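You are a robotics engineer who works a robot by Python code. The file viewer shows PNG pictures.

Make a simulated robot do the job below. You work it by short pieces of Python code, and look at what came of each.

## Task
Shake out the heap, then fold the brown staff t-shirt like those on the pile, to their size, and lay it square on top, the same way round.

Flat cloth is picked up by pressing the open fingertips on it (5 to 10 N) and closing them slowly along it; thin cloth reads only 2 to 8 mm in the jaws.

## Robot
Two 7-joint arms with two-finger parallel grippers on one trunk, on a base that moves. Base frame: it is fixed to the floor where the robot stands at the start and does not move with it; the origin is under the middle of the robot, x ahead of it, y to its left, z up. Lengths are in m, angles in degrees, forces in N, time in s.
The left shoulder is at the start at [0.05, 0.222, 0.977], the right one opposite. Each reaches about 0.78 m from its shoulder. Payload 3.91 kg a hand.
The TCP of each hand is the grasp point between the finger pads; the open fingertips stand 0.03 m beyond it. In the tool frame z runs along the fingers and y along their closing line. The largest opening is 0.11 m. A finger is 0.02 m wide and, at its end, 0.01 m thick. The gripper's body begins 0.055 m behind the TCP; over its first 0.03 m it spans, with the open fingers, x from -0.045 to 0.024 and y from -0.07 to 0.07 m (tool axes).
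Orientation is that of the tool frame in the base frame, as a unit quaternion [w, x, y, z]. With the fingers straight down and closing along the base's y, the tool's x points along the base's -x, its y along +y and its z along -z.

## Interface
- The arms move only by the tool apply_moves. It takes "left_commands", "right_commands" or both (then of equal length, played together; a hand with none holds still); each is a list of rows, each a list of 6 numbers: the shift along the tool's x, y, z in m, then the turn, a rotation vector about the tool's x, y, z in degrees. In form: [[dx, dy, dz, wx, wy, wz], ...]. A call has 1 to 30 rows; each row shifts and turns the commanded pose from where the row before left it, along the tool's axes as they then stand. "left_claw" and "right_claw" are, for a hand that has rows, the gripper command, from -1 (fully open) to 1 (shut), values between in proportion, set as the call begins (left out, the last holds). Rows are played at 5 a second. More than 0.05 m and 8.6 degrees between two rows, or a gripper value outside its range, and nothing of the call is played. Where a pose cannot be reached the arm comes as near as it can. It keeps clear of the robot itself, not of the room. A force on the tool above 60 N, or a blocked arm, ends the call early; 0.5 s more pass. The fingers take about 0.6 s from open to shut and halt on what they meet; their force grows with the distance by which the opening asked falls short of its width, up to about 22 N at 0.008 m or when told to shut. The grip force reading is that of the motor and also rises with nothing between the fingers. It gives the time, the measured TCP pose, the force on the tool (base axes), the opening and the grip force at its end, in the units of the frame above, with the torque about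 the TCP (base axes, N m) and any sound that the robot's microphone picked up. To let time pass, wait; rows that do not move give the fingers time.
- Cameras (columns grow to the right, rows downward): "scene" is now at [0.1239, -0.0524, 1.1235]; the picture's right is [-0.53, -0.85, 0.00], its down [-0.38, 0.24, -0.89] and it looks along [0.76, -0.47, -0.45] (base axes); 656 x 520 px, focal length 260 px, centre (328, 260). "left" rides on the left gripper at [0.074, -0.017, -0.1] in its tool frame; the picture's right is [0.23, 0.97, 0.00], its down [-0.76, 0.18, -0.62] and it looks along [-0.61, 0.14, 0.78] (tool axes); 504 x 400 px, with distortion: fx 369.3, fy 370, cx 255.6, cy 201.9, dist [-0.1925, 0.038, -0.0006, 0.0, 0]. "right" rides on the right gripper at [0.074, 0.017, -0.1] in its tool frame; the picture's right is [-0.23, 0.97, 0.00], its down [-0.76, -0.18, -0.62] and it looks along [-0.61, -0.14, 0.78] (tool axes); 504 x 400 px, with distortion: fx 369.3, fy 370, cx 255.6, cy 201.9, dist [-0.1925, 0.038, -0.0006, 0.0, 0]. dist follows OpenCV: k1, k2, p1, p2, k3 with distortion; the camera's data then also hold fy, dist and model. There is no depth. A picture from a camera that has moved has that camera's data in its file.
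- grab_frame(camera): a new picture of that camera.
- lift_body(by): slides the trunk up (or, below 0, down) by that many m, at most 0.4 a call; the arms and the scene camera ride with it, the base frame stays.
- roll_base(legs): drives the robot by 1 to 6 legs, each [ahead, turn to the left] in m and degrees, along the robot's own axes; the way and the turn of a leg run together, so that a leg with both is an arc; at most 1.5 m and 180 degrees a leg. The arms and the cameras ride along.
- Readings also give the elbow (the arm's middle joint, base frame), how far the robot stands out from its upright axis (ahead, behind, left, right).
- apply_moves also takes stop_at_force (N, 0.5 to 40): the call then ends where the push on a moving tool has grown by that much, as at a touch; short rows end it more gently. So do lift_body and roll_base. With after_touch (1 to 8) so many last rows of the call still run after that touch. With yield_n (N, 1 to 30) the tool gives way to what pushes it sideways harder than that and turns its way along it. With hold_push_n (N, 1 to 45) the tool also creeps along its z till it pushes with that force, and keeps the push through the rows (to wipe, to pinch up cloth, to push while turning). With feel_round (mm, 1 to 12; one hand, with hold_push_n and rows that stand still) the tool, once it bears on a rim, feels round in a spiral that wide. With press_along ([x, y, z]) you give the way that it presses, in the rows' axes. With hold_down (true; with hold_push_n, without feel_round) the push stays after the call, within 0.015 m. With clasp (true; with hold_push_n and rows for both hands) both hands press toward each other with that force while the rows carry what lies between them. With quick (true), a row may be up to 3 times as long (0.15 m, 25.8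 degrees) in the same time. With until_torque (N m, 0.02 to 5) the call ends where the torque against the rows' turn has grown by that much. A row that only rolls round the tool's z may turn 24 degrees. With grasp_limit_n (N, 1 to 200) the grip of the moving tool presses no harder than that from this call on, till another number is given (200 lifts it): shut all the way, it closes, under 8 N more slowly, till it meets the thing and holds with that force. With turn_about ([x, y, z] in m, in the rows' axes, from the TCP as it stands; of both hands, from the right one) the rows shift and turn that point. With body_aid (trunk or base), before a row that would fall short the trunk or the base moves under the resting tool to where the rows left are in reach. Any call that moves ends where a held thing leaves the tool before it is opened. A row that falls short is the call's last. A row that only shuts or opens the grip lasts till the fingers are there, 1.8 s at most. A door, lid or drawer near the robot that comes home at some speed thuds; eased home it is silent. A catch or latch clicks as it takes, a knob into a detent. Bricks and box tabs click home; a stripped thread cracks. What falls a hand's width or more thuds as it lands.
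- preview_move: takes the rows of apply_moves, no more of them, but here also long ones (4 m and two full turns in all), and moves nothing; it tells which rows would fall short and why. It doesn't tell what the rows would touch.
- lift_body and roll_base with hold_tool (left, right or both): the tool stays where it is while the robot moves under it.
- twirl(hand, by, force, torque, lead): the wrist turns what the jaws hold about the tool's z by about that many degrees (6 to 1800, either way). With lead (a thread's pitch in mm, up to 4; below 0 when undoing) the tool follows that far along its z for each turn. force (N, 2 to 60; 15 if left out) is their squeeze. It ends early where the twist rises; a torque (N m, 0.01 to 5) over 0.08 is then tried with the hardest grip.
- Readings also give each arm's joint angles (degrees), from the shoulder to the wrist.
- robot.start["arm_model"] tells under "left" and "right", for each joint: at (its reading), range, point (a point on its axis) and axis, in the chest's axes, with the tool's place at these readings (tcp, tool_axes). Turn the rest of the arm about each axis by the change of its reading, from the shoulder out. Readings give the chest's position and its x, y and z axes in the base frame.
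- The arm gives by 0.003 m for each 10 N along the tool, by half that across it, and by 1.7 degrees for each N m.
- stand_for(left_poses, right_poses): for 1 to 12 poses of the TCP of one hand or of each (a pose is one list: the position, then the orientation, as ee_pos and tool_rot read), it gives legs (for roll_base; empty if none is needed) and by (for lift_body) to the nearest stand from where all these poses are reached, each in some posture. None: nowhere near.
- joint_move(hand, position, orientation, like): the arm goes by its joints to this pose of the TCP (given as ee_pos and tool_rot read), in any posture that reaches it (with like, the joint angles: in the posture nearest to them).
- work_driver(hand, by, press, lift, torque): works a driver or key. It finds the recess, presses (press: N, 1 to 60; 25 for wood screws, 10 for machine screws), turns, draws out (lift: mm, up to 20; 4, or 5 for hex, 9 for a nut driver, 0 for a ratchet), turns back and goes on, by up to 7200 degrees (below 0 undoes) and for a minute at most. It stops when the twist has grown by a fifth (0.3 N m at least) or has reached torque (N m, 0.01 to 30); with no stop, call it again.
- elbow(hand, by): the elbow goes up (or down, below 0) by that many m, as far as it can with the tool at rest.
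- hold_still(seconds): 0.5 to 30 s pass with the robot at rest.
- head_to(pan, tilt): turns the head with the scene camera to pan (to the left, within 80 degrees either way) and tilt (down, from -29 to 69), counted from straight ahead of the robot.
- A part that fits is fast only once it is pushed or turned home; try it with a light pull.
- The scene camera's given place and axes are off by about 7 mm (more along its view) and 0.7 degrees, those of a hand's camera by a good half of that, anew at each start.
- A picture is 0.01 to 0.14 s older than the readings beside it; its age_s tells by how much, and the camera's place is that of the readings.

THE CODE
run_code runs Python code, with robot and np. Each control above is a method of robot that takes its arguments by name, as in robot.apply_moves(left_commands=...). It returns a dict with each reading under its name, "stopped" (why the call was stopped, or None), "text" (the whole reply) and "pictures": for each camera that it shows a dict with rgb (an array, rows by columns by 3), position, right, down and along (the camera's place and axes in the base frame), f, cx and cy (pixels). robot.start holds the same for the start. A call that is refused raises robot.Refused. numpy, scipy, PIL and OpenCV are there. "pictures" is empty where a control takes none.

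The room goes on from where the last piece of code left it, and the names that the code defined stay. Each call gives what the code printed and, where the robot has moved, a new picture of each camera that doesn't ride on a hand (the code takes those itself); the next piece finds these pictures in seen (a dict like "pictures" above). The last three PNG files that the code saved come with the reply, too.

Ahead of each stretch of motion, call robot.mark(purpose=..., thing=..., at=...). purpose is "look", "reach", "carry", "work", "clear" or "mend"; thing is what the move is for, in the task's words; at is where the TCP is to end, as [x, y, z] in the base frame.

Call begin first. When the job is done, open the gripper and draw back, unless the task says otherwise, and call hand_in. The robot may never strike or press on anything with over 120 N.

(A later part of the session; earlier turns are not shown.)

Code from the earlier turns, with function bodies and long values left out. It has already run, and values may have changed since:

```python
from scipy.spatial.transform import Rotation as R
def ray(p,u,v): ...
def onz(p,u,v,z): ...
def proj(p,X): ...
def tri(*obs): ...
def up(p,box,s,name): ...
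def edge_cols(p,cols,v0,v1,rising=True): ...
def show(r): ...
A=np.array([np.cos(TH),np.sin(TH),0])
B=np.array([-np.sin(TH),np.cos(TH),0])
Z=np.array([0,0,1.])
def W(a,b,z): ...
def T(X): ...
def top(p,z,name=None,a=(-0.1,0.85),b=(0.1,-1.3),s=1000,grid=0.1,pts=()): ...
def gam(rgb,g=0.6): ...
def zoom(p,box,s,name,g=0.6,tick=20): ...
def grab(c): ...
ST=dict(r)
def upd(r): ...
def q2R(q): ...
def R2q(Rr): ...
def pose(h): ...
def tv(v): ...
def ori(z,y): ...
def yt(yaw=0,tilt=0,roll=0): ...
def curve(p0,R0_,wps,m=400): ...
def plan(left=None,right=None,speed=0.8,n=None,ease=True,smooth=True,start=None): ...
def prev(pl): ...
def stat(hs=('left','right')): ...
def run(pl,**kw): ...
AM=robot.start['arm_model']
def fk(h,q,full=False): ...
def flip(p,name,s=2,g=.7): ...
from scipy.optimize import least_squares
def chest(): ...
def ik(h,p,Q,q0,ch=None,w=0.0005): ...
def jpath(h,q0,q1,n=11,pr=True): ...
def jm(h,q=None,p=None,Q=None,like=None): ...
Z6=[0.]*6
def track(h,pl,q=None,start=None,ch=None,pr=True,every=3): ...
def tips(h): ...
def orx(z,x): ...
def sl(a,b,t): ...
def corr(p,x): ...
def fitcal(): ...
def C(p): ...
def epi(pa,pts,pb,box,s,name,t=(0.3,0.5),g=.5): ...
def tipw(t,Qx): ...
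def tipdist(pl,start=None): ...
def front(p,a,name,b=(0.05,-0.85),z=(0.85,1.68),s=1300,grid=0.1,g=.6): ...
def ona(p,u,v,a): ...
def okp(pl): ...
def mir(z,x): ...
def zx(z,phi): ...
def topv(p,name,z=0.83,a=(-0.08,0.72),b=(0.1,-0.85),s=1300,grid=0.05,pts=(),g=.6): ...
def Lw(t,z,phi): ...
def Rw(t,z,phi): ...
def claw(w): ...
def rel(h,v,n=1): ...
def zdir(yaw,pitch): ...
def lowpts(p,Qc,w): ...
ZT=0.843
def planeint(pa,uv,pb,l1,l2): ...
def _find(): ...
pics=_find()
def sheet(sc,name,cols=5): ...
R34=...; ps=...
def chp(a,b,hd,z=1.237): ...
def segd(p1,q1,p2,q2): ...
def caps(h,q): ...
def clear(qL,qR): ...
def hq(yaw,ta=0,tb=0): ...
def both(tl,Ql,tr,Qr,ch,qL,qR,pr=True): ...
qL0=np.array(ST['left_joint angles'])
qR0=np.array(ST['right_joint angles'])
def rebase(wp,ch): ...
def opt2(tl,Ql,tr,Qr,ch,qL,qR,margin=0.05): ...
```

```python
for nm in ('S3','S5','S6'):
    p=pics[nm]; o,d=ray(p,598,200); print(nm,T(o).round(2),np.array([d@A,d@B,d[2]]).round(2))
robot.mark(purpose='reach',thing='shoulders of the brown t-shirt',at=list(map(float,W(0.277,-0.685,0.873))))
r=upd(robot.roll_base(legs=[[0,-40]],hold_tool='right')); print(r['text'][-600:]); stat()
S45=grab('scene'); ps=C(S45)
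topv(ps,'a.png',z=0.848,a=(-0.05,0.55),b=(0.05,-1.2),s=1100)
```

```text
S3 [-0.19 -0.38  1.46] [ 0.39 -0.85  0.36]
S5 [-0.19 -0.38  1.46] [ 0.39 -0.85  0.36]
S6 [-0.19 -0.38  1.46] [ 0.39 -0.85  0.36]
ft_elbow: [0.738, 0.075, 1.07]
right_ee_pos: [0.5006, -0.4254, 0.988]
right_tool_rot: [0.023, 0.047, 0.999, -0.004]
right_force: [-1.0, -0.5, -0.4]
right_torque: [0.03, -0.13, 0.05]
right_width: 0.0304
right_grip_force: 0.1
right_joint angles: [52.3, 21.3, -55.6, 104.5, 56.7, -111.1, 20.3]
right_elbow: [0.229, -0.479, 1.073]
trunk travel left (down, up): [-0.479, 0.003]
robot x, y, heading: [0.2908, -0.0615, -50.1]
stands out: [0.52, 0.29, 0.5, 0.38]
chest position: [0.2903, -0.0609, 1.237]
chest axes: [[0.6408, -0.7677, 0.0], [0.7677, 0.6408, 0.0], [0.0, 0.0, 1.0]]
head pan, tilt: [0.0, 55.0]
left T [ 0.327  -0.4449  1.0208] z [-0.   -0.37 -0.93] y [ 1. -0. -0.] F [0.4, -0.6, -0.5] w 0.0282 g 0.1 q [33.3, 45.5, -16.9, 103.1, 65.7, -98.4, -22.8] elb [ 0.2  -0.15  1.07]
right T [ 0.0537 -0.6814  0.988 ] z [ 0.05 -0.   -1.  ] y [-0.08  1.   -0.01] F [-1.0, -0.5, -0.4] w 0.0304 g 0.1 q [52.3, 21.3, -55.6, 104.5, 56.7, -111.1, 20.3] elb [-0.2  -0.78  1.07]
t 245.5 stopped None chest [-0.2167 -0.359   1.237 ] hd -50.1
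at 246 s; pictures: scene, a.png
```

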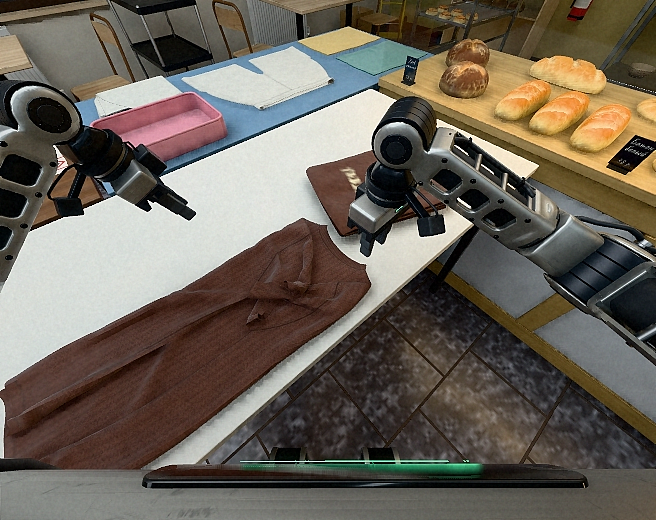

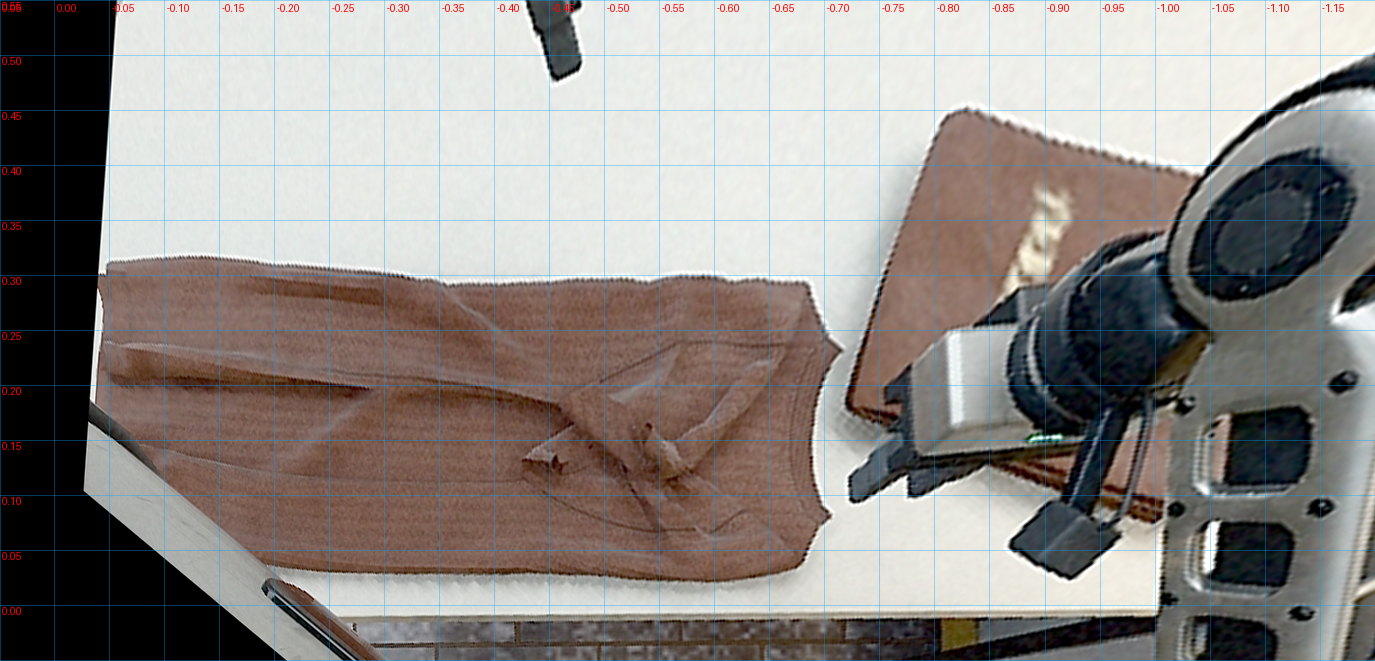

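```python
QLs=hq(0,13,5); QRs=hq(0,3,5)
lw=[tipw((0.305,-0.60,ZT+0.12),hq(-40,10,-8)),tipw((0.288,-0.675,ZT+0.07),hq(-5,13,2)),tipw((0.287,-0.683,ZT+0.03),QLs)]
rw=[tipw((0.052,-0.68,ZT+0.09),hq(2,3,2)),tipw((0.05,-0.679,ZT+0.06),hq(0,3,4)),tipw((0.049,-0.678,ZT+0.03),QRs)]
pl=plan(left=lw,right=rw,speed=0.8)
track('left',pl); track('right',pl)
if okp(pl):
    robot.mark(purpose='reach',thing='shoulders of the brown t-shirt',at=list(map(float,lw[-1][0])))
    run(pl,left_claw=claw(0.033),right_claw=claw(0.033)); stat()
    L32=grab('left'); R35=grab('right')
    def mk(h,p,name,a,b,z=0.847):
        pts=[]
        P,Qc=pose(h); w=ST[h+'_width']/2
        for x in(-.01,.01):
            for y in(-w-0.01,-w,w,w+0.01): pts.append(T(P+Qc.apply([x,y,0.03]))[:2])
        topv(p,name,z=z,a=a,b=b,s=5000,grid=0.02,pts=pts)
    mk('left',L32,'a.png',(0.22,0.36),(-0.6,-0.78)); mk('right',R35,'b.png',(-0.01,0.13),(-0.6,-0.78))
```

```text
0 [ 34.  44. -18. 103.  64. -99. -20.] 0.0 0.0 [ 0.2  -0.16  1.07]
3 [  41.   34.  -26.  100.   51. -102.    2.] 0.0 0.0 [ 0.2  -0.22  1.06]
6 [  47.   22.  -32.   90.   38. -105.   22.] 0.0 0.0 [ 0.19 -0.28  1.06]
9 [  51.   10.  -36.   77.   27. -106.   40.] 0.0 0.0 [ 0.18 -0.34  1.07]
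12 [  56.   -1.  -38.   59.   18. -101.   59.] 0.0 0.0 [ 0.15 -0.4   1.08]
15 [ 60. -10. -38.  33.  14. -89.  69.] 0.0 0.0 [ 0.12 -0.44  1.11]
0 [  52.   21.  -56.  105.   57. -111.   20.] 0.0 0.0 [-0.21 -0.78  1.07]
3 [  51.   22.  -55.  104.   56. -110.   21.] 0.0 0.0 [-0.21 -0.78  1.07]
6 [  50.   22.  -55.  104.   56. -108.   21.] 0.0 0.0 [-0.21 -0.78  1.06]
9 [  48.   23.  -55.  104.   55. -107.   21.] 0.0 0.0 [-0.22 -0.78  1.06]
12 [  46.   23.  -56.  102.   55. -104.   21.] 0.0 0.0 [-0.23 -0.77  1.05]
15 [ 43.  24. -57.  99.  53. -99.  18.] 0.0 0.0 [-0.24 -0.77  1.04]
16 rows: every row is in reach
["left joints allow a turn about the tool's z of: [250.0, -110.0]", "right joints allow a turn about the tool's z of: [170.0, -200.0]"]
left T [ 0.28   -0.6856  0.9027] z [ 0.23  0.08 -0.97] y [-0.01  1.    0.08] F [0.3, 0.1, 1.1] w 0.0332 g 0.1 q [59.9, -9.9, -37.5, 33.7, 13.3, -89.6, 68.5] elb [ 0.12 -0.44  1.1 ]
right T [ 0.0475 -0.6811  0.9021] z [ 0.06  0.09 -0.99] y [-0.01  1.    0.09] F [-0.2, 0.4, -0.4] w 0.0334 g 0.1 q [50.0, 27.3, -66.9, 99.1, 59.1, -91.9, 22.2] elb [-0.24 -0.79  1.07]
t 249.3 stopped None chest [-0.2166 -0.3589  1.2374] hd -50.1
at 249 s; pictures: scene, a.png, b.png
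```

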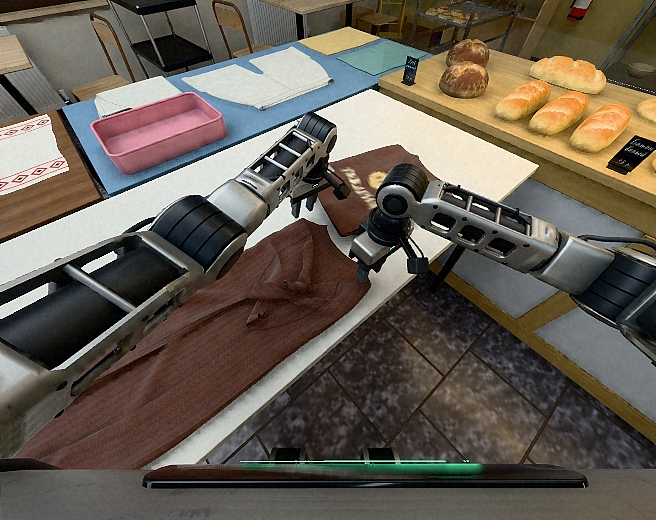

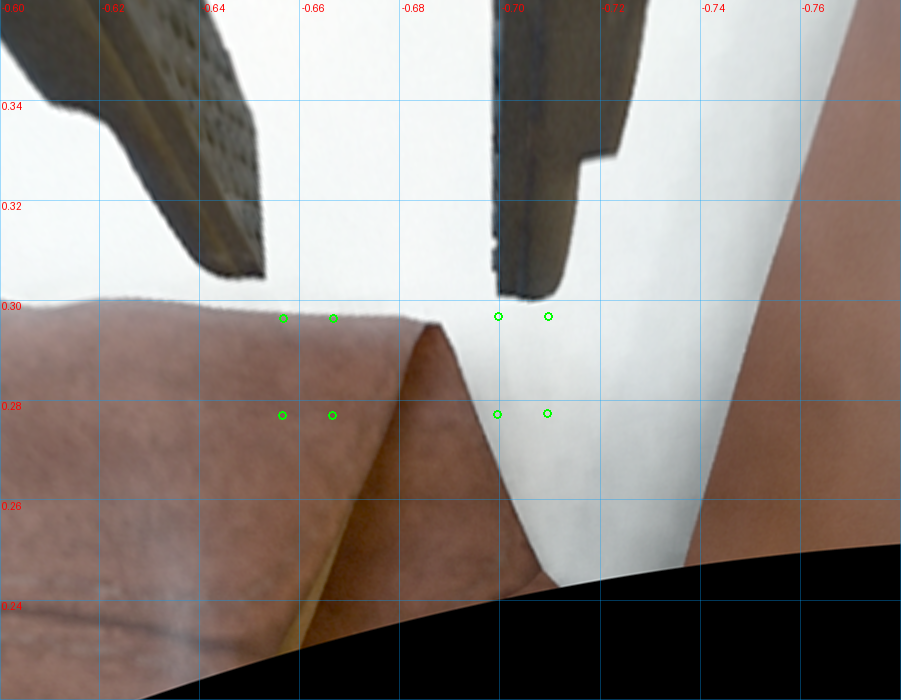

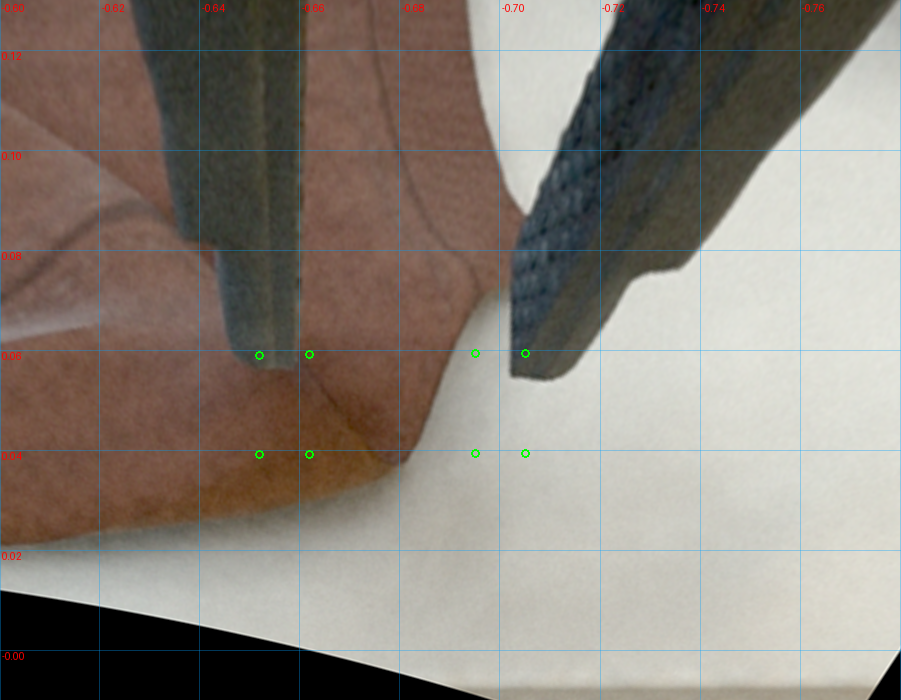

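```python
def ztip(t,Qx,w,zl):
    p,_=tipw((t[0],t[1],0.9),Qx); return 0.9-(lowpts(p,Qx,w)[0][2]-zl)
def lowz(p,Qc,w): return min(T(p+Qc.apply([x,s*(w/2+t),0.03]))[2] for x in(-.01,.01) for s in(-1,1) for t in(0,.01))
def attable(t,Qx,w,zl):
    p,_=tipw((t[0],t[1],0.9),Qx); return tipw((t[0],t[1],0.9-(lowz(p,Qx,w)-zl)),Qx)
lw=[attable((0.285,-0.683),QLs,0.033,0.8415)]; rw=[attable((0.047,-0.6755),QRs,0.033,0.8415)]
pl=plan(left=lw,right=rw,n=5)
if okp(pl):
    robot.mark(purpose='reach',thing='shoulders of the brown t-shirt',at=list(map(float,lw[-1][0])))
    run(pl); stat(); print([round(lowz(*pose(h),0.033),4) for h in('left','right')])
```

```text
5 rows: every row is in reach
["left joints allow a turn about the tool's z of: [240.0, -110.0]", "right joints allow a turn about the tool's z of: [190.0, -200.0]"]
left T [ 0.2788 -0.6851  0.8747] z [ 0.22  0.09 -0.97] y [-0.01  1.    0.09] F [0.9, -0.2, 1.6] w 0.0332 g 0.1 q [60.9, -12.2, -37.5, 24.6, 13.0, -83.1, 68.0] elb [ 0.12 -0.45  1.11]
right T [ 0.0456 -0.6775  0.8754] z [ 0.05  0.09 -1.  ] y [-0.    1.    0.09] F [-0.3, 0.4, 0.1] w 0.0334 g 0.0 q [47.8, 26.6, -68.4, 96.7, 56.8, -89.2, 21.6] elb [-0.24 -0.78  1.06]
t 250.7 stopped None chest [-0.2167 -0.3589  1.2375] hd -50.1
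[np.float64(0.8409), np.float64(0.8428)]
at 251 s; pictures: scene
```

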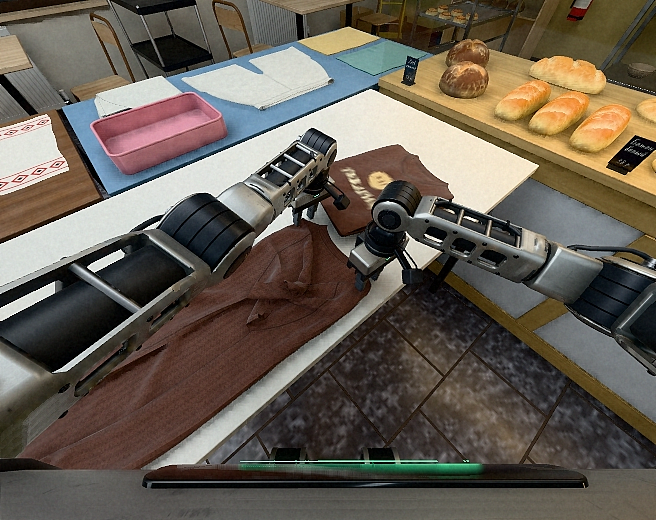

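```python
run({'left_commands':rel('left',(0,0,-0.0025),2),'right_commands':rel('right',(0,0,-0.0035),2)}); stat(); print([round(lowz(*pose(h),0.033),4) for h in('left','right')])
fl,fr=ST['left_force'][2],ST['right_force'][2]
if 4<fl<13 and 3.5<fr<13:
    run({'left_commands':[Z6]*4,'right_commands':[Z6]*4},left_claw=1,right_claw=1,grasp_limit_n=22); stat()
L33=grab('left'); R36=grab('right')
zoom(L33,(100,0,420,260),3,'a.png'); zoom(R36,(100,0,420,260),3,'b.png')
```

```text
["left joints allow a turn about the tool's z of: [240.0, -110.0]", "right joints allow a turn about the tool's z of: [190.0, -200.0]"]
left T [ 0.2787 -0.6852  0.874 ] z [ 0.22  0.09 -0.97] y [-0.01  1.    0.09] F [1.2, -0.2, 3.5] w 0.0333 g 0.0 q [61.0, -12.4, -37.5, 23.9, 13.0, -82.7, 67.9] elb [ 0.11 -0.45  1.11]
right T [ 0.0455 -0.6776  0.8728] z [ 0.05  0.09 -1.  ] y [-0.    1.    0.09] F [-0.4, 0.3, 1.4] w 0.0334 g 0.0 q [47.5, 26.5, -68.5, 96.3, 56.6, -88.8, 21.4] elb [-0.24 -0.78  1.06]
t 251.2 stopped None chest [-0.217  -0.3587  1.2376] hd -50.1
[np.float64(0.8402), np.float64(0.8402)]
at 251 s; pictures: scene, a.png, b.png
```

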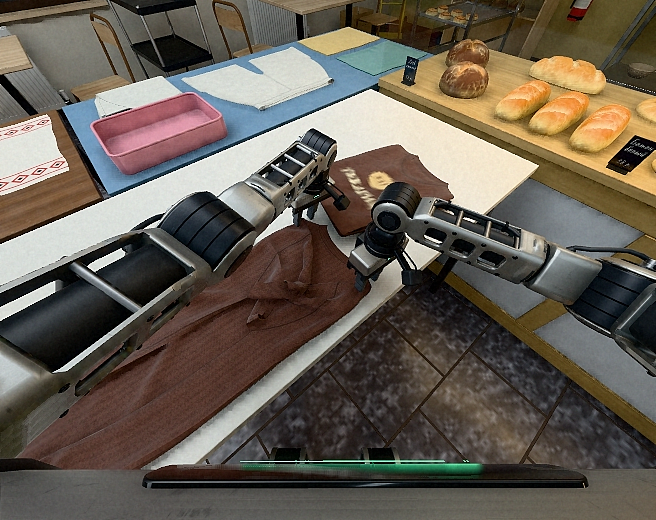

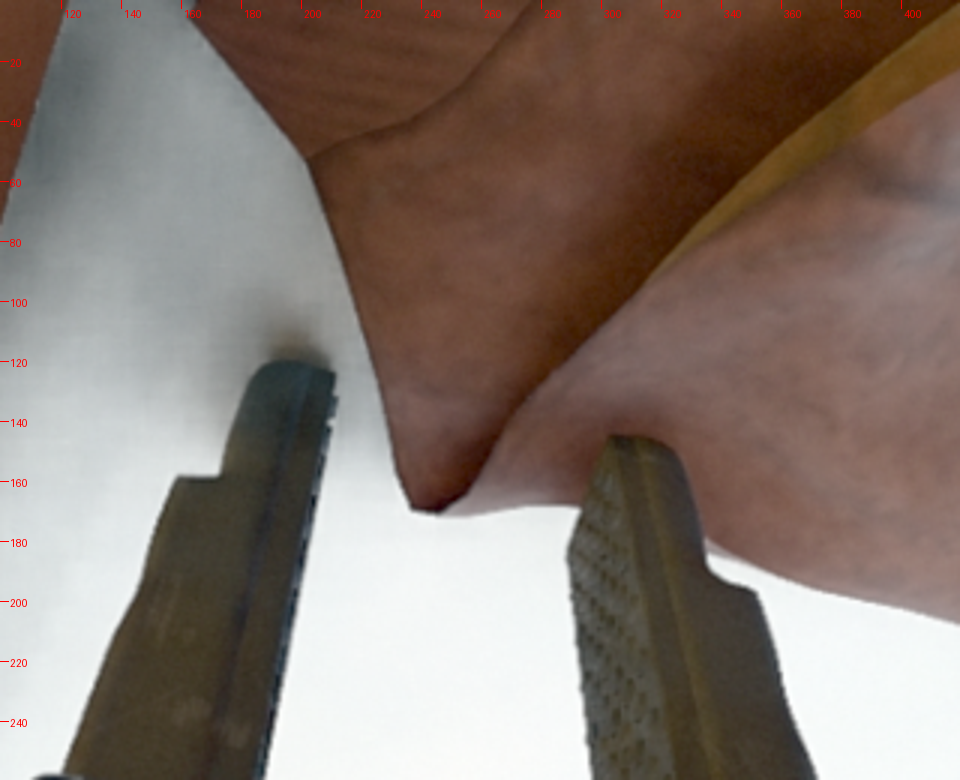

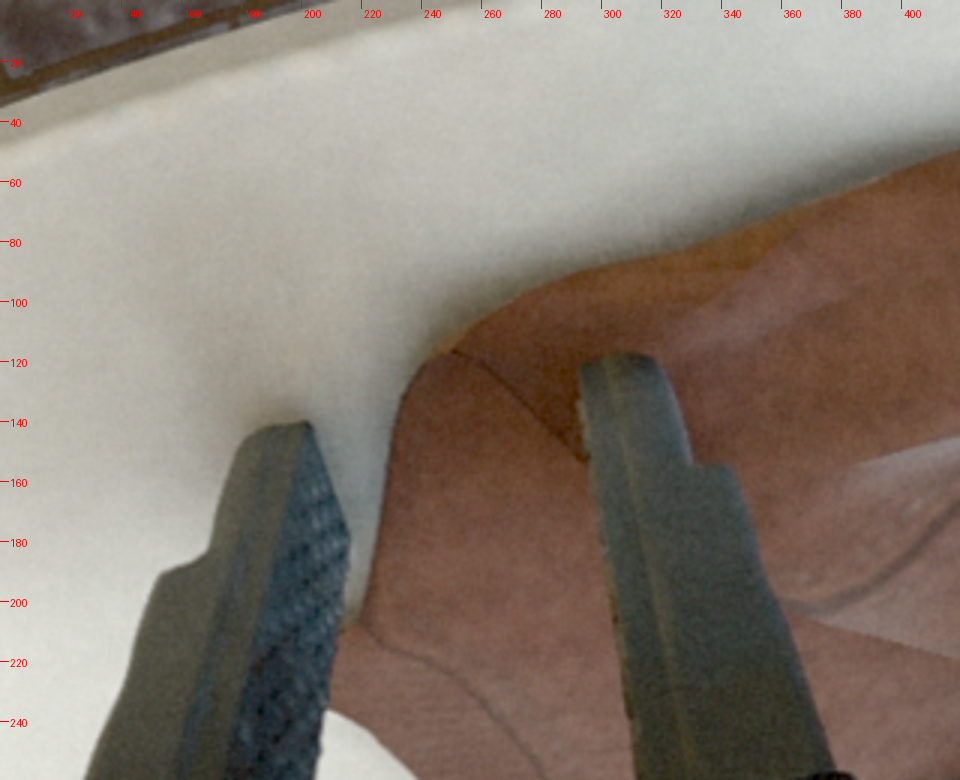

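```python
run({'left_commands':rel('left',(0,0,-0.003),2),'right_commands':rel('right',(0,0,-0.003),2)}); stat(); print([round(lowz(*pose(h),0.033),4) for h in('left','right')])
fl,fr=ST['left_force'][2],ST['right_force'][2]
if 4<fl<15 and 3<fr<15:
    run({'left_commands':[Z6]*4,'right_commands':[Z6]*4},left_claw=1,right_claw=1,grasp_limit_n=22); stat()
L33=grab('left'); R36=grab('right')
zoom(L33,(100,0,420,260),3,'a.png'); zoom(R36,(100,0,420,260),3,'b.png')
```

```text
["left joints allow a turn about the tool's z of: [240.0, -110.0]", "right joints allow a turn about the tool's z of: [190.0, -200.0]"]
left T [ 0.2788 -0.6855  0.8736] z [ 0.23  0.09 -0.97] y [-0.01  1.    0.09] F [1.4, 0.8, 6.6] w 0.0334 g 0.4 q [61.6, -12.9, -37.4, 22.4, 12.9, -81.8, 67.8] elb [ 0.11 -0.45  1.12]
right T [ 0.0454 -0.6774  0.8725] z [ 0.05  0.08 -1.  ] y [-0.    1.    0.08] F [-1.6, 0.7, 8.5] w 0.0333 g 0.0 q [47.5, 26.5, -68.5, 96.1, 56.4, -88.7, 21.3] elb [-0.24 -0.78  1.06]
t 252.0 stopped None chest [-0.2176 -0.358   1.2377] hd -50.1
[np.float64(0.8398), np.float64(0.8399)]
["left joints allow a turn about the tool's z of: [240.0, -110.0]", "right joints allow a turn about the tool's z of: [190.0, -200.0]"]
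left T [ 0.279  -0.686   0.8744] z [ 0.23  0.09 -0.97] y [-0.01  1.    0.09] F [1.6, 1.9, 9.7] w 0.0043 g 22.4 q [61.8, -13.0, -37.5, 22.1, 12.8, -81.7, 67.8] elb [ 0.11 -0.45  1.12]
right T [ 0.0462 -0.676   0.8731] z [ 0.05  0.09 -0.99] y [-0.    1.    0.09] F [0.4, 1.1, 8.5] w 0.0027 g 21.9 q [47.5, 26.4, -68.5, 96.3, 56.5, -88.5, 21.4] elb [-0.24 -0.78  1.06]
t 253.2 stopped None chest [-0.2177 -0.3577  1.2375] hd -50.1
at 253 s; pictures: scene, a.png, b.png
```

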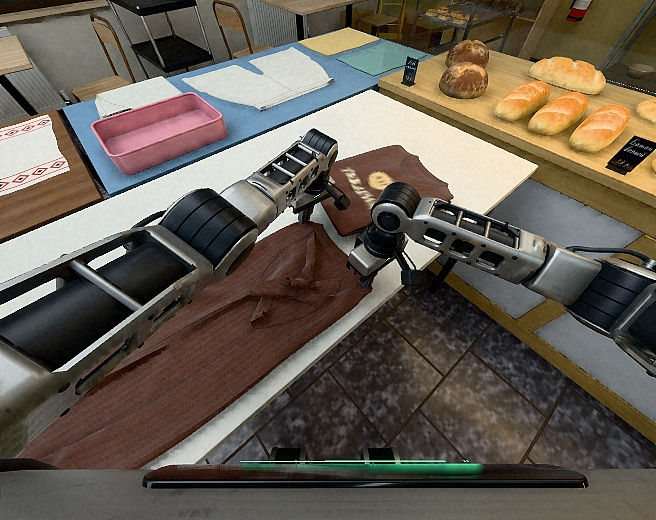

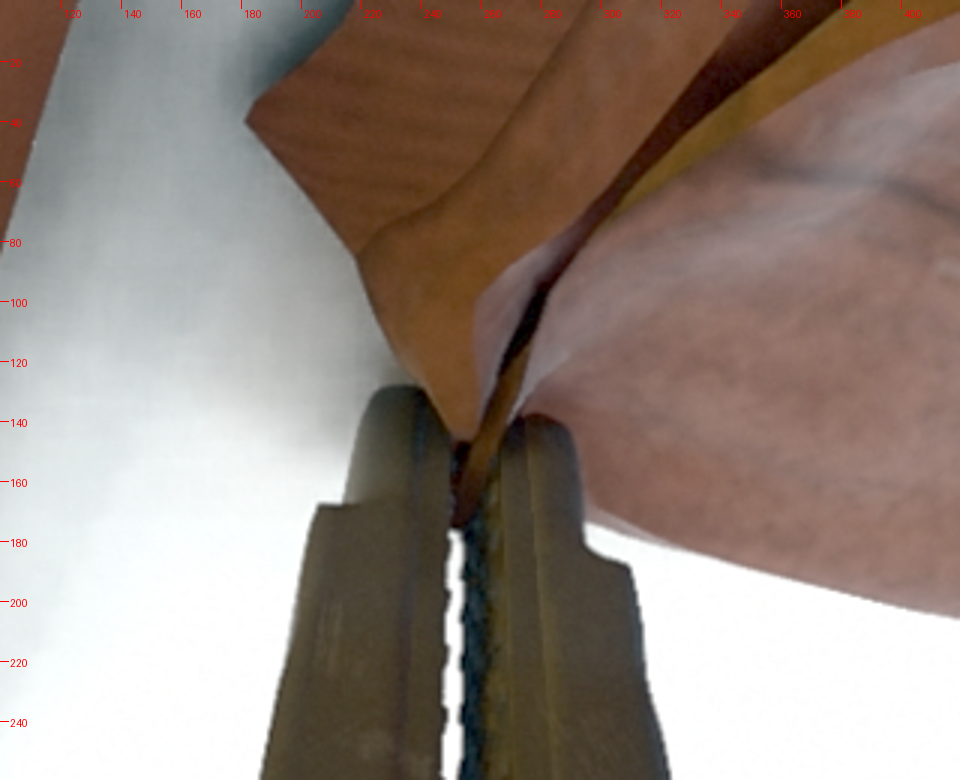

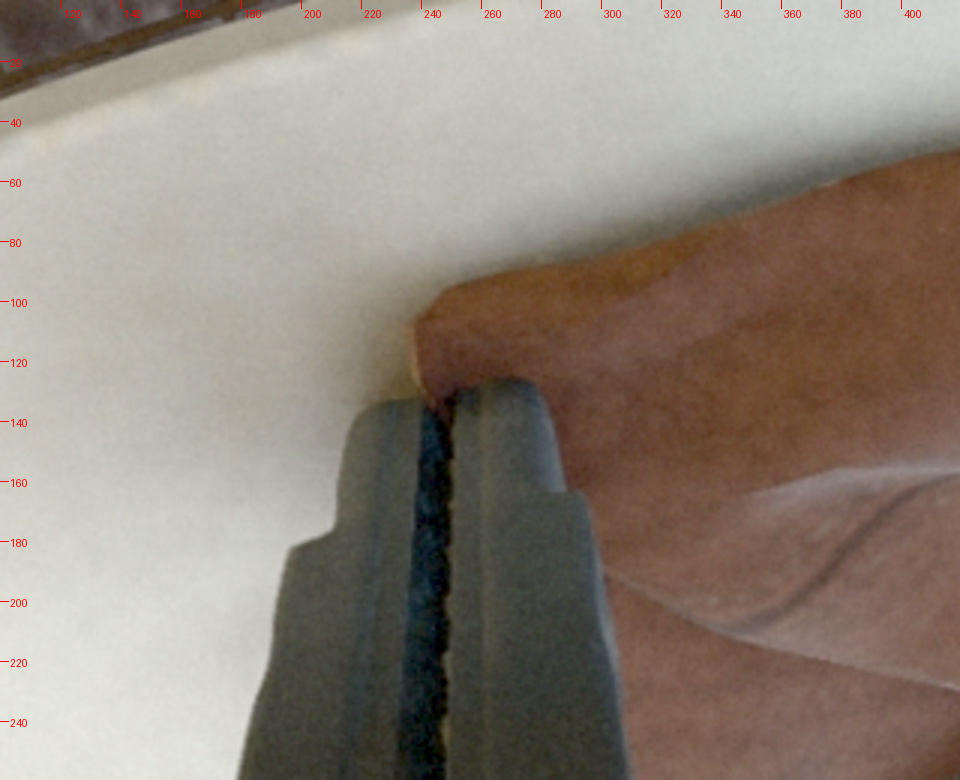

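```python
lw=[tipw((0.285,-0.682,ZT+0.04),hq(0,13,1)),tipw((0.285,-0.677,ZT+0.10),hq(0,14,-8))]
rw=[tipw((0.048,-0.675,ZT+0.04),hq(0,4,5)),tipw((0.049,-0.671,ZT+0.10),hq(0,8,5))]
pl=plan(left=lw,right=rw,speed=0.45)
track('left',pl); track('right',pl)
if okp(pl):
    robot.mark(purpose='work',thing='half fold of the brown t-shirt',at=list(map(float,lw[-1][0])))
    run(pl); stat()
    S46=grab('scene'); L34=grab('left'); R37=grab('right')
    zoom(L34,(0,0,504,400),2,'a.png'); zoom(R37,(0,0,504,400),2,'b.png'); zoom(S46,(140,130,460,400),3.5,'c.png')
```

```text
0 [ 60. -11. -37.  27.  13. -84.  68.] 0.0 0.0 [ 0.12 -0.44  1.11]
3 [ 54.  -4. -35.  53.  14. -95.  69.] 0.0 0.0 [ 0.13 -0.41  1.08]
6 [ 52.  -0. -33.  67.  16. -99.  70.] 0.0 0.0 [ 0.14 -0.39  1.07]
0 [ 48.  27. -68.  97.  57. -89.  22.] 0.0 0.0 [-0.24 -0.78  1.06]
3 [ 51.  29. -65. 104.  61. -94.  25.] 0.0 0.0 [-0.24 -0.8   1.08]
6 [ 54.  29. -62. 109.  63. -97.  28.] 0.0 0.0 [-0.24 -0.8   1.09]
7 rows: every row is in reach
["left joints allow a turn about the tool's z of: [260.0, -120.0]", "right joints allow a turn about the tool's z of: [160.0, -200.0]"]
left T [ 0.2777 -0.672   0.9668] z [ 0.23 -0.14 -0.96] y [ 0.01  0.99 -0.14] F [0.5, -0.1, -0.5] w 0.004 g 22.0 q [51.3, 0.6, -34.1, 67.3, 17.5, -98.7, 71.0] elb [ 0.14 -0.38  1.06]
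right T [ 0.045  -0.6756  0.9671] z [ 0.13  0.09 -0.99] y [-0.    1.    0.09] F [-0.5, 1.0, -1.7] w 0.0025 g 22.4 q [53.9, 29.5, -62.9, 108.3, 62.9, -96.6, 27.5] elb [-0.24 -0.8   1.09]
t 255.8 stopped None chest [-0.2166 -0.359   1.2379] hd -50.1
at 256 s; pictures: scene, a.png, b.png, c.png
```

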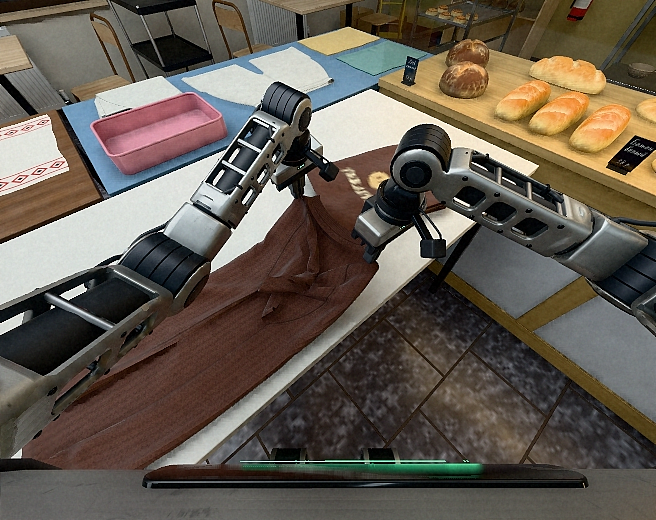

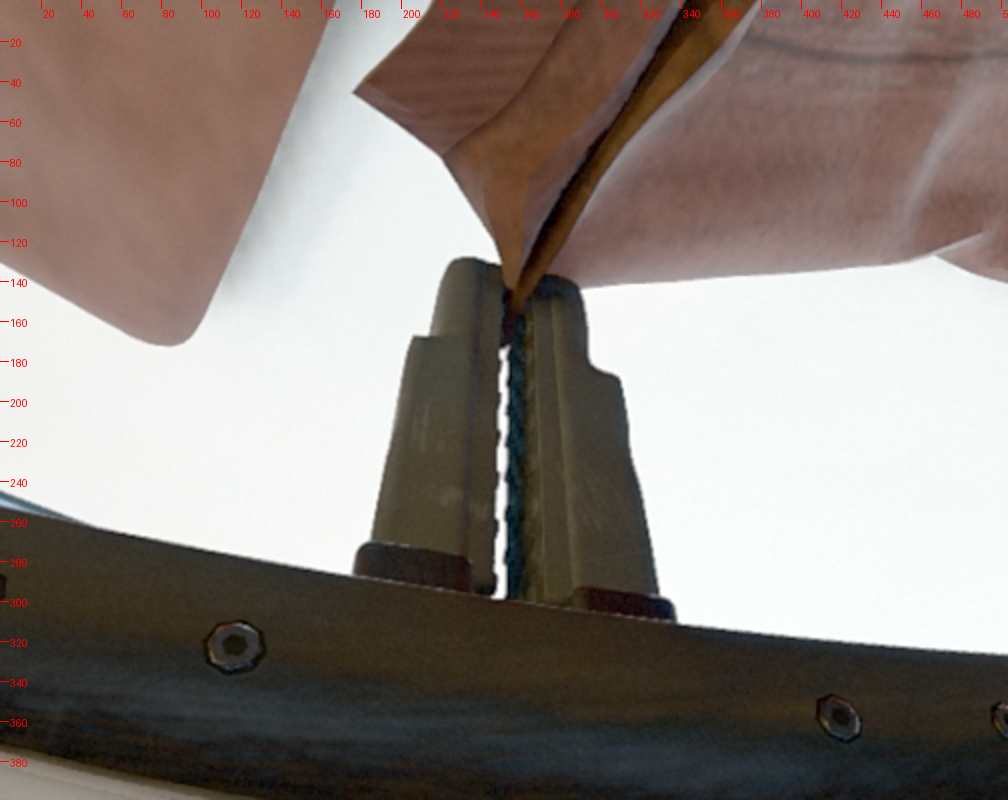

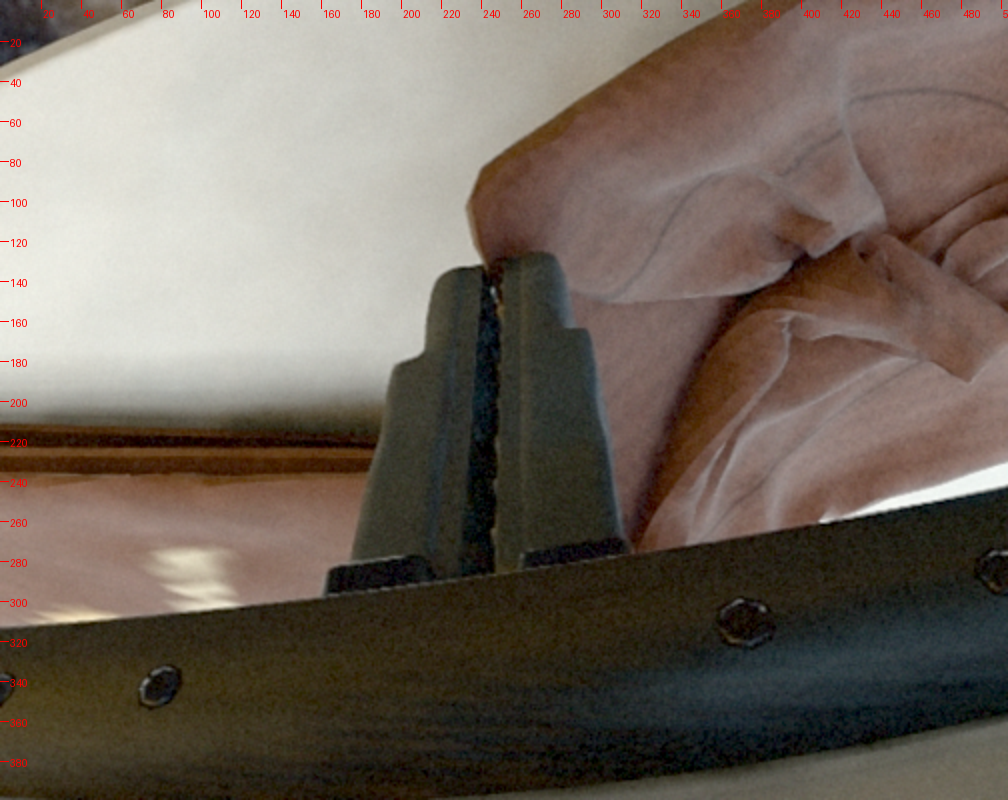

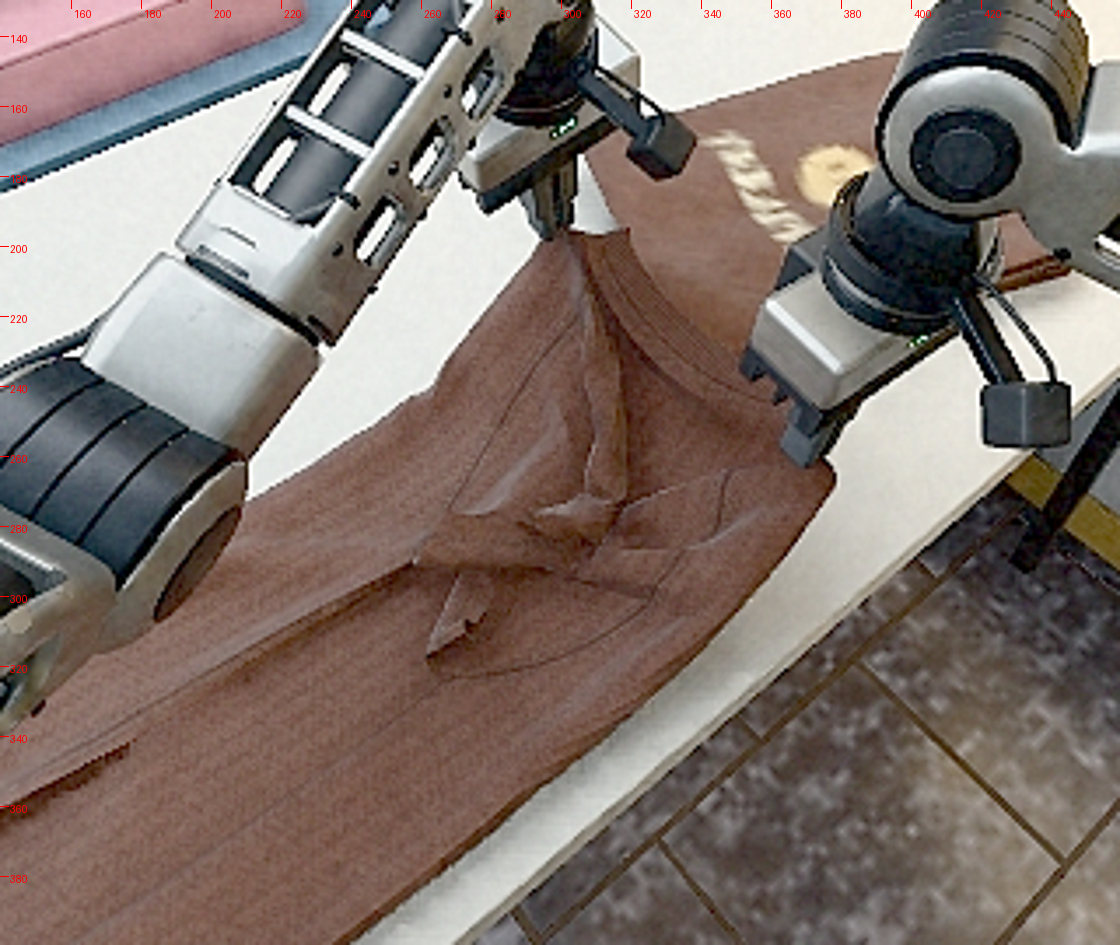

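```python
stat()
lw=[tipw((0.285,-0.668,ZT+0.19),hq(0,15,-20)),tipw((0.286,-0.64,ZT+0.265),hq(0,16,-28)),tipw((0.287,-0.595,ZT+0.295),hq(0,16,-32))]
rw=[tipw((0.050,-0.663,ZT+0.19),hq(0,12,7)),tipw((0.051,-0.636,ZT+0.265),hq(0,15,10)),tipw((0.052,-0.591,ZT+0.295),hq(0,16,12))]
pl=plan(left=lw,right=rw,speed=0.45)
qLa,_=track('left',pl); qRa,_=track('right',pl); print(clear(qLa,qRa)); print(tipdist(pl))
# the same poses with the base turned back
for hd in (-30,-20,-10,0):
    qLa,qRa=both((0.287,-0.595,ZT+0.295),hq(0,16,-32),(0.052,-0.591,ZT+0.295),hq(0,16,12),chp(-0.2165,-0.359,hd),qLa,qRa)
okp(pl)
```

```text
left T [ 0.2777 -0.672   0.9668] z [ 0.23 -0.14 -0.96] y [ 0.01  0.99 -0.14] F [0.5, -0.1, -0.5] w 0.004 g 22.0 q [51.3, 0.6, -34.1, 67.3, 17.5, -98.7, 71.0] elb [ 0.14 -0.38  1.06]
right T [ 0.045  -0.6756  0.9671] z [ 0.13  0.09 -0.99] y [-0.    1.    0.09] F [-0.5, 1.0, -1.7] w 0.0025 g 22.4 q [53.9, 29.5, -62.9, 108.3, 62.9, -96.6, 27.5] elb [-0.24 -0.8   1.09]
t 255.8 stopped None chest [-0.2166 -0.359   1.2379] hd -50.1
0 [ 51.   1. -34.  69.  18. -99.  71.] 0.0 0.0 [ 0.15 -0.38  1.06]
3 [  51.    3.  -30.   80.   20. -103.   71.] 0.0 0.0 [ 0.16 -0.37  1.07]
6 [  52.    6.  -26.   90.   23. -107.   71.] 0.0 0.0 [ 0.17 -0.36  1.07]
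9 [  53.    8.  -20.   99.   27. -112.   71.] 0.0 0.0 [ 0.18 -0.35  1.08]
12 [  53.   17.  -19.  108.   38. -113.   76.] 0.0 0.0 [ 0.2  -0.32  1.08]
0 [ 54.  30. -62. 109.  64. -97.  28.] 0.0 0.0 [-0.24 -0.81  1.09]
3 [  59.   30.  -57.  113.   70. -101.   31.] 0.0 0.0 [-0.23 -0.81  1.11]
6 [  64.   28.  -52.  115.   76. -106.   36.] 0.0 0.0 [-0.21 -0.82  1.13]
9 [  69.   24.  -49.  116.   82. -109.   42.] 0.0 0.0 [-0.19 -0.81  1.15]
12 [  72.   18.  -48.  117.   84. -110.   50.] 0.0 0.0 [-0.16 -0.8   1.16]
((np.float64(0.071), 'Lcam-Rbody'), (np.float64(0.128), 'Rcam-chest'))
[0.236 0.236 0.235 0.235 0.235 0.235 0.235 0.235 0.235 0.235 0.235 0.235 0.235]
L [  58.    7.  -26.   97.   36. -107.   73.] 0.0 0.0 R [  69.   29.  -43.  126.   88. -112.   57.] 0.0 0.0 ((np.float64(0.071), 'Lcam-Rbody'), (np.float64(0.109), 'Rcam-chest'))
L [  63.   -4.  -32.   86.   36. -101.   69.] 0.0 0.0 R [  66.   40.  -35.  134.   93. -113.   64.] 0.0 0.0 ((np.float64(0.071), 'Lcam-Rbody'), (np.float64(0.082), 'Rcam-chest'))
L [ 67. -14. -36.  73.  37. -95.  65.] 0.0 0.0 R [  60.   54.  -25.  142.   99. -111.   69.] 0.0 0.0 ((np.float64(0.071), 'Lcam-Rbody'), (np.float64(0.048), 'Rcam-chest'))
L [ 76. -21. -48.  59.  50. -84.  64.] 0.0 0.0 R [  48.   65.   -8.  142.  111. -113.   70.] 0.007 7.2 ((np.float64(0.058), 'Lcam-Rbody'), (np.float64(0.036), 'Rcam-chest'))
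13 rows: every row is in reach
at 256 s; pictures: scene
```

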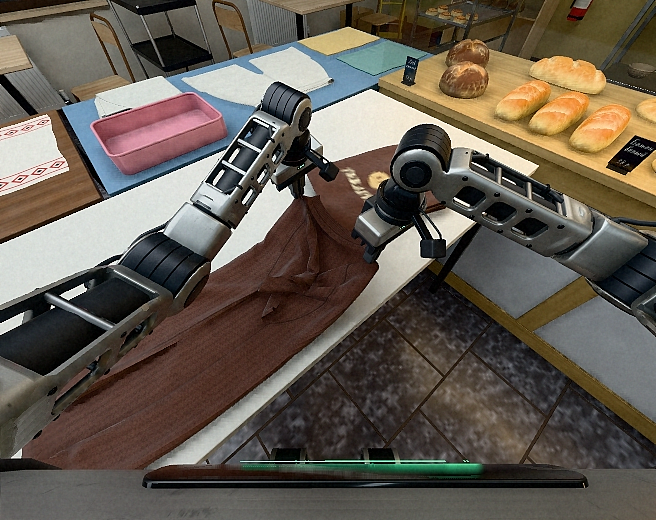

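```python
robot.mark(purpose='work',thing='half fold of the brown t-shirt',at=list(map(float,lw[-1][0])))
run(pl); stat()
upd(robot.head_to(pan=45,tilt=55))
S47=grab('scene'); ps=C(S47); L35=grab('left'); R38=grab('right')
topv(ps,'a.png',z=0.848,a=(-0.05,0.45),b=(0.05,-0.8),s=1500)
zoom(L35,(0,0,504,400),2,'b.png'); zoom(R38,(0,0,504,400),2,'c.png')
```

```text
["left joints allow a turn about the tool's z of: [270.0, -100.0]", "right joints allow a turn about the tool's z of: [120.0, -220.0]"]
left T [ 0.2786 -0.579   1.1627] z [ 0.26 -0.52 -0.81] y [ 0.08  0.85 -0.52] F [0.6, -0.2, -1.2] w 0.004 g 21.9 q [54.5, 19.6, -21.8, 107.5, 41.1, -111.3, 78.5] elb [ 0.21 -0.31  1.09]
right T [ 0.0421 -0.5978  1.1661] z [ 0.28  0.2  -0.94] y [-0.03  0.98  0.2 ] F [-1.3, -0.5, -1.2] w 0.0024 g 21.8 q [80.3, 24.5, -57.3, 117.7, 90.1, -99.7, 50.0] elb [-0.18 -0.82  1.2 ]
t 259.1 stopped None chest [-0.2166 -0.3591  1.2376] hd -50.2
at 261 s; pictures: scene, a.png, b.png, c.png
```

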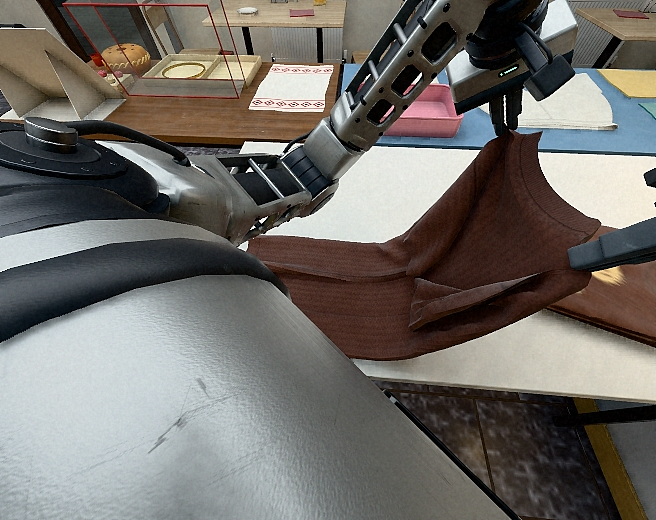

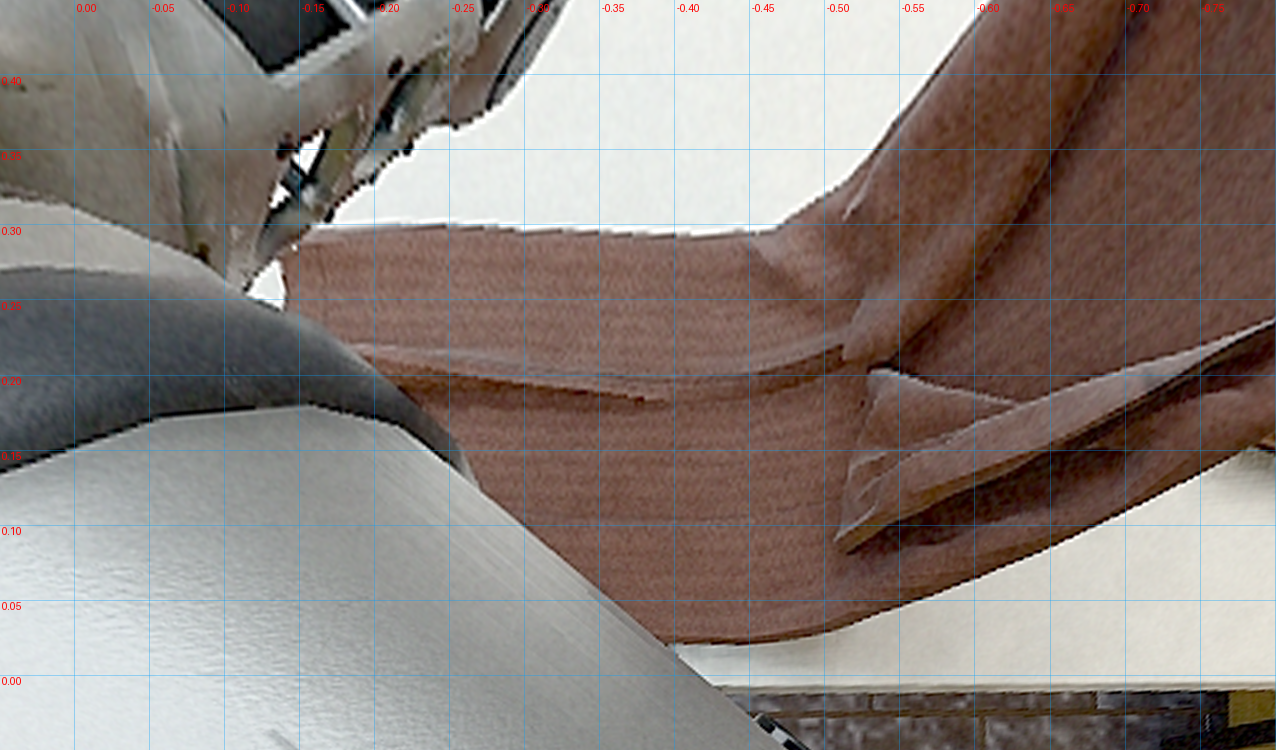

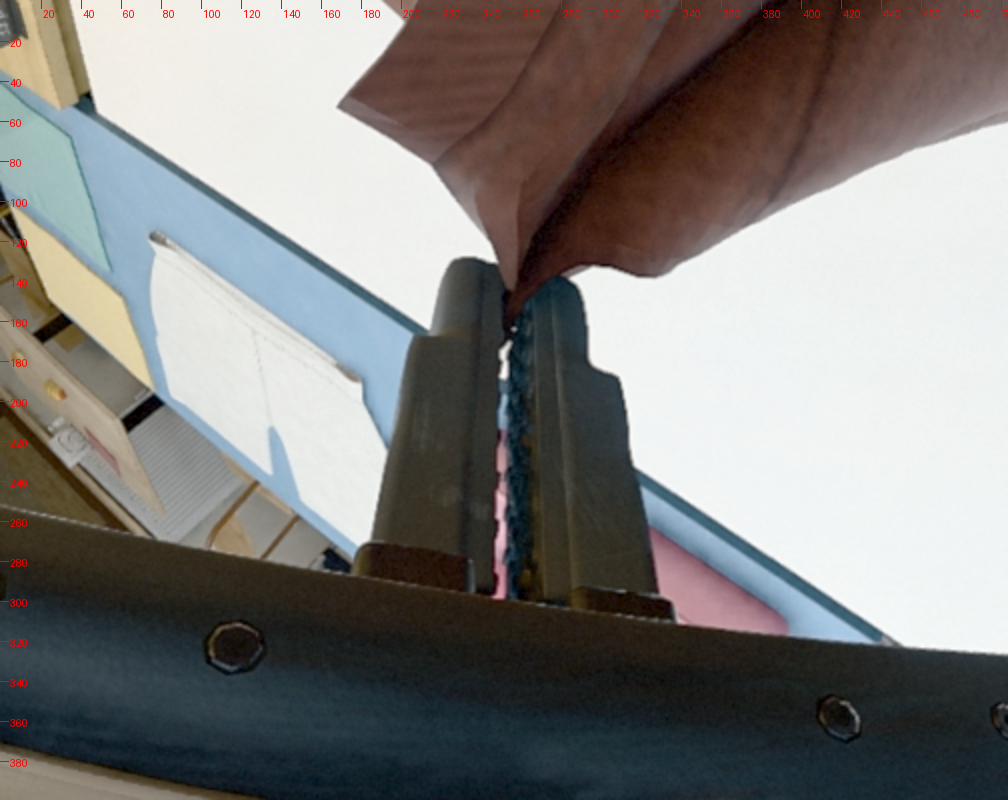

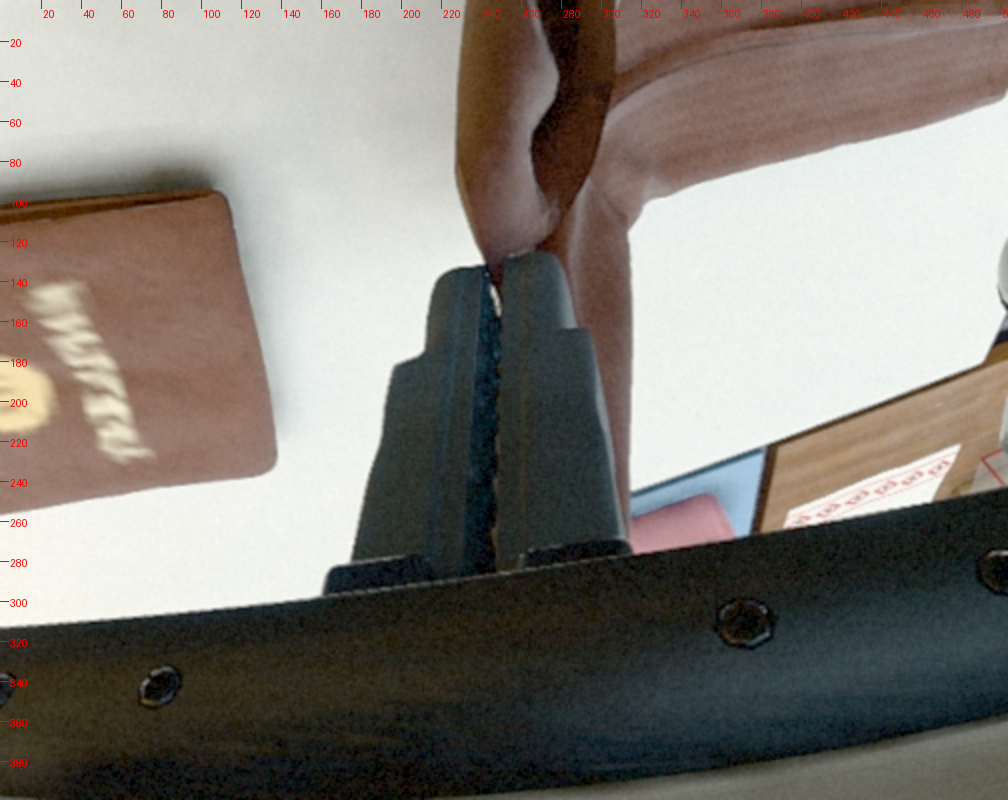

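```python
zoom(ps,(350,110,630,380),4.2,'a.png',g=0.5)
zoom(R38,(200,0,504,160),4,'b.png',g=0.5)
```

```text
at 261 s; pictures: a.png, b.png
```

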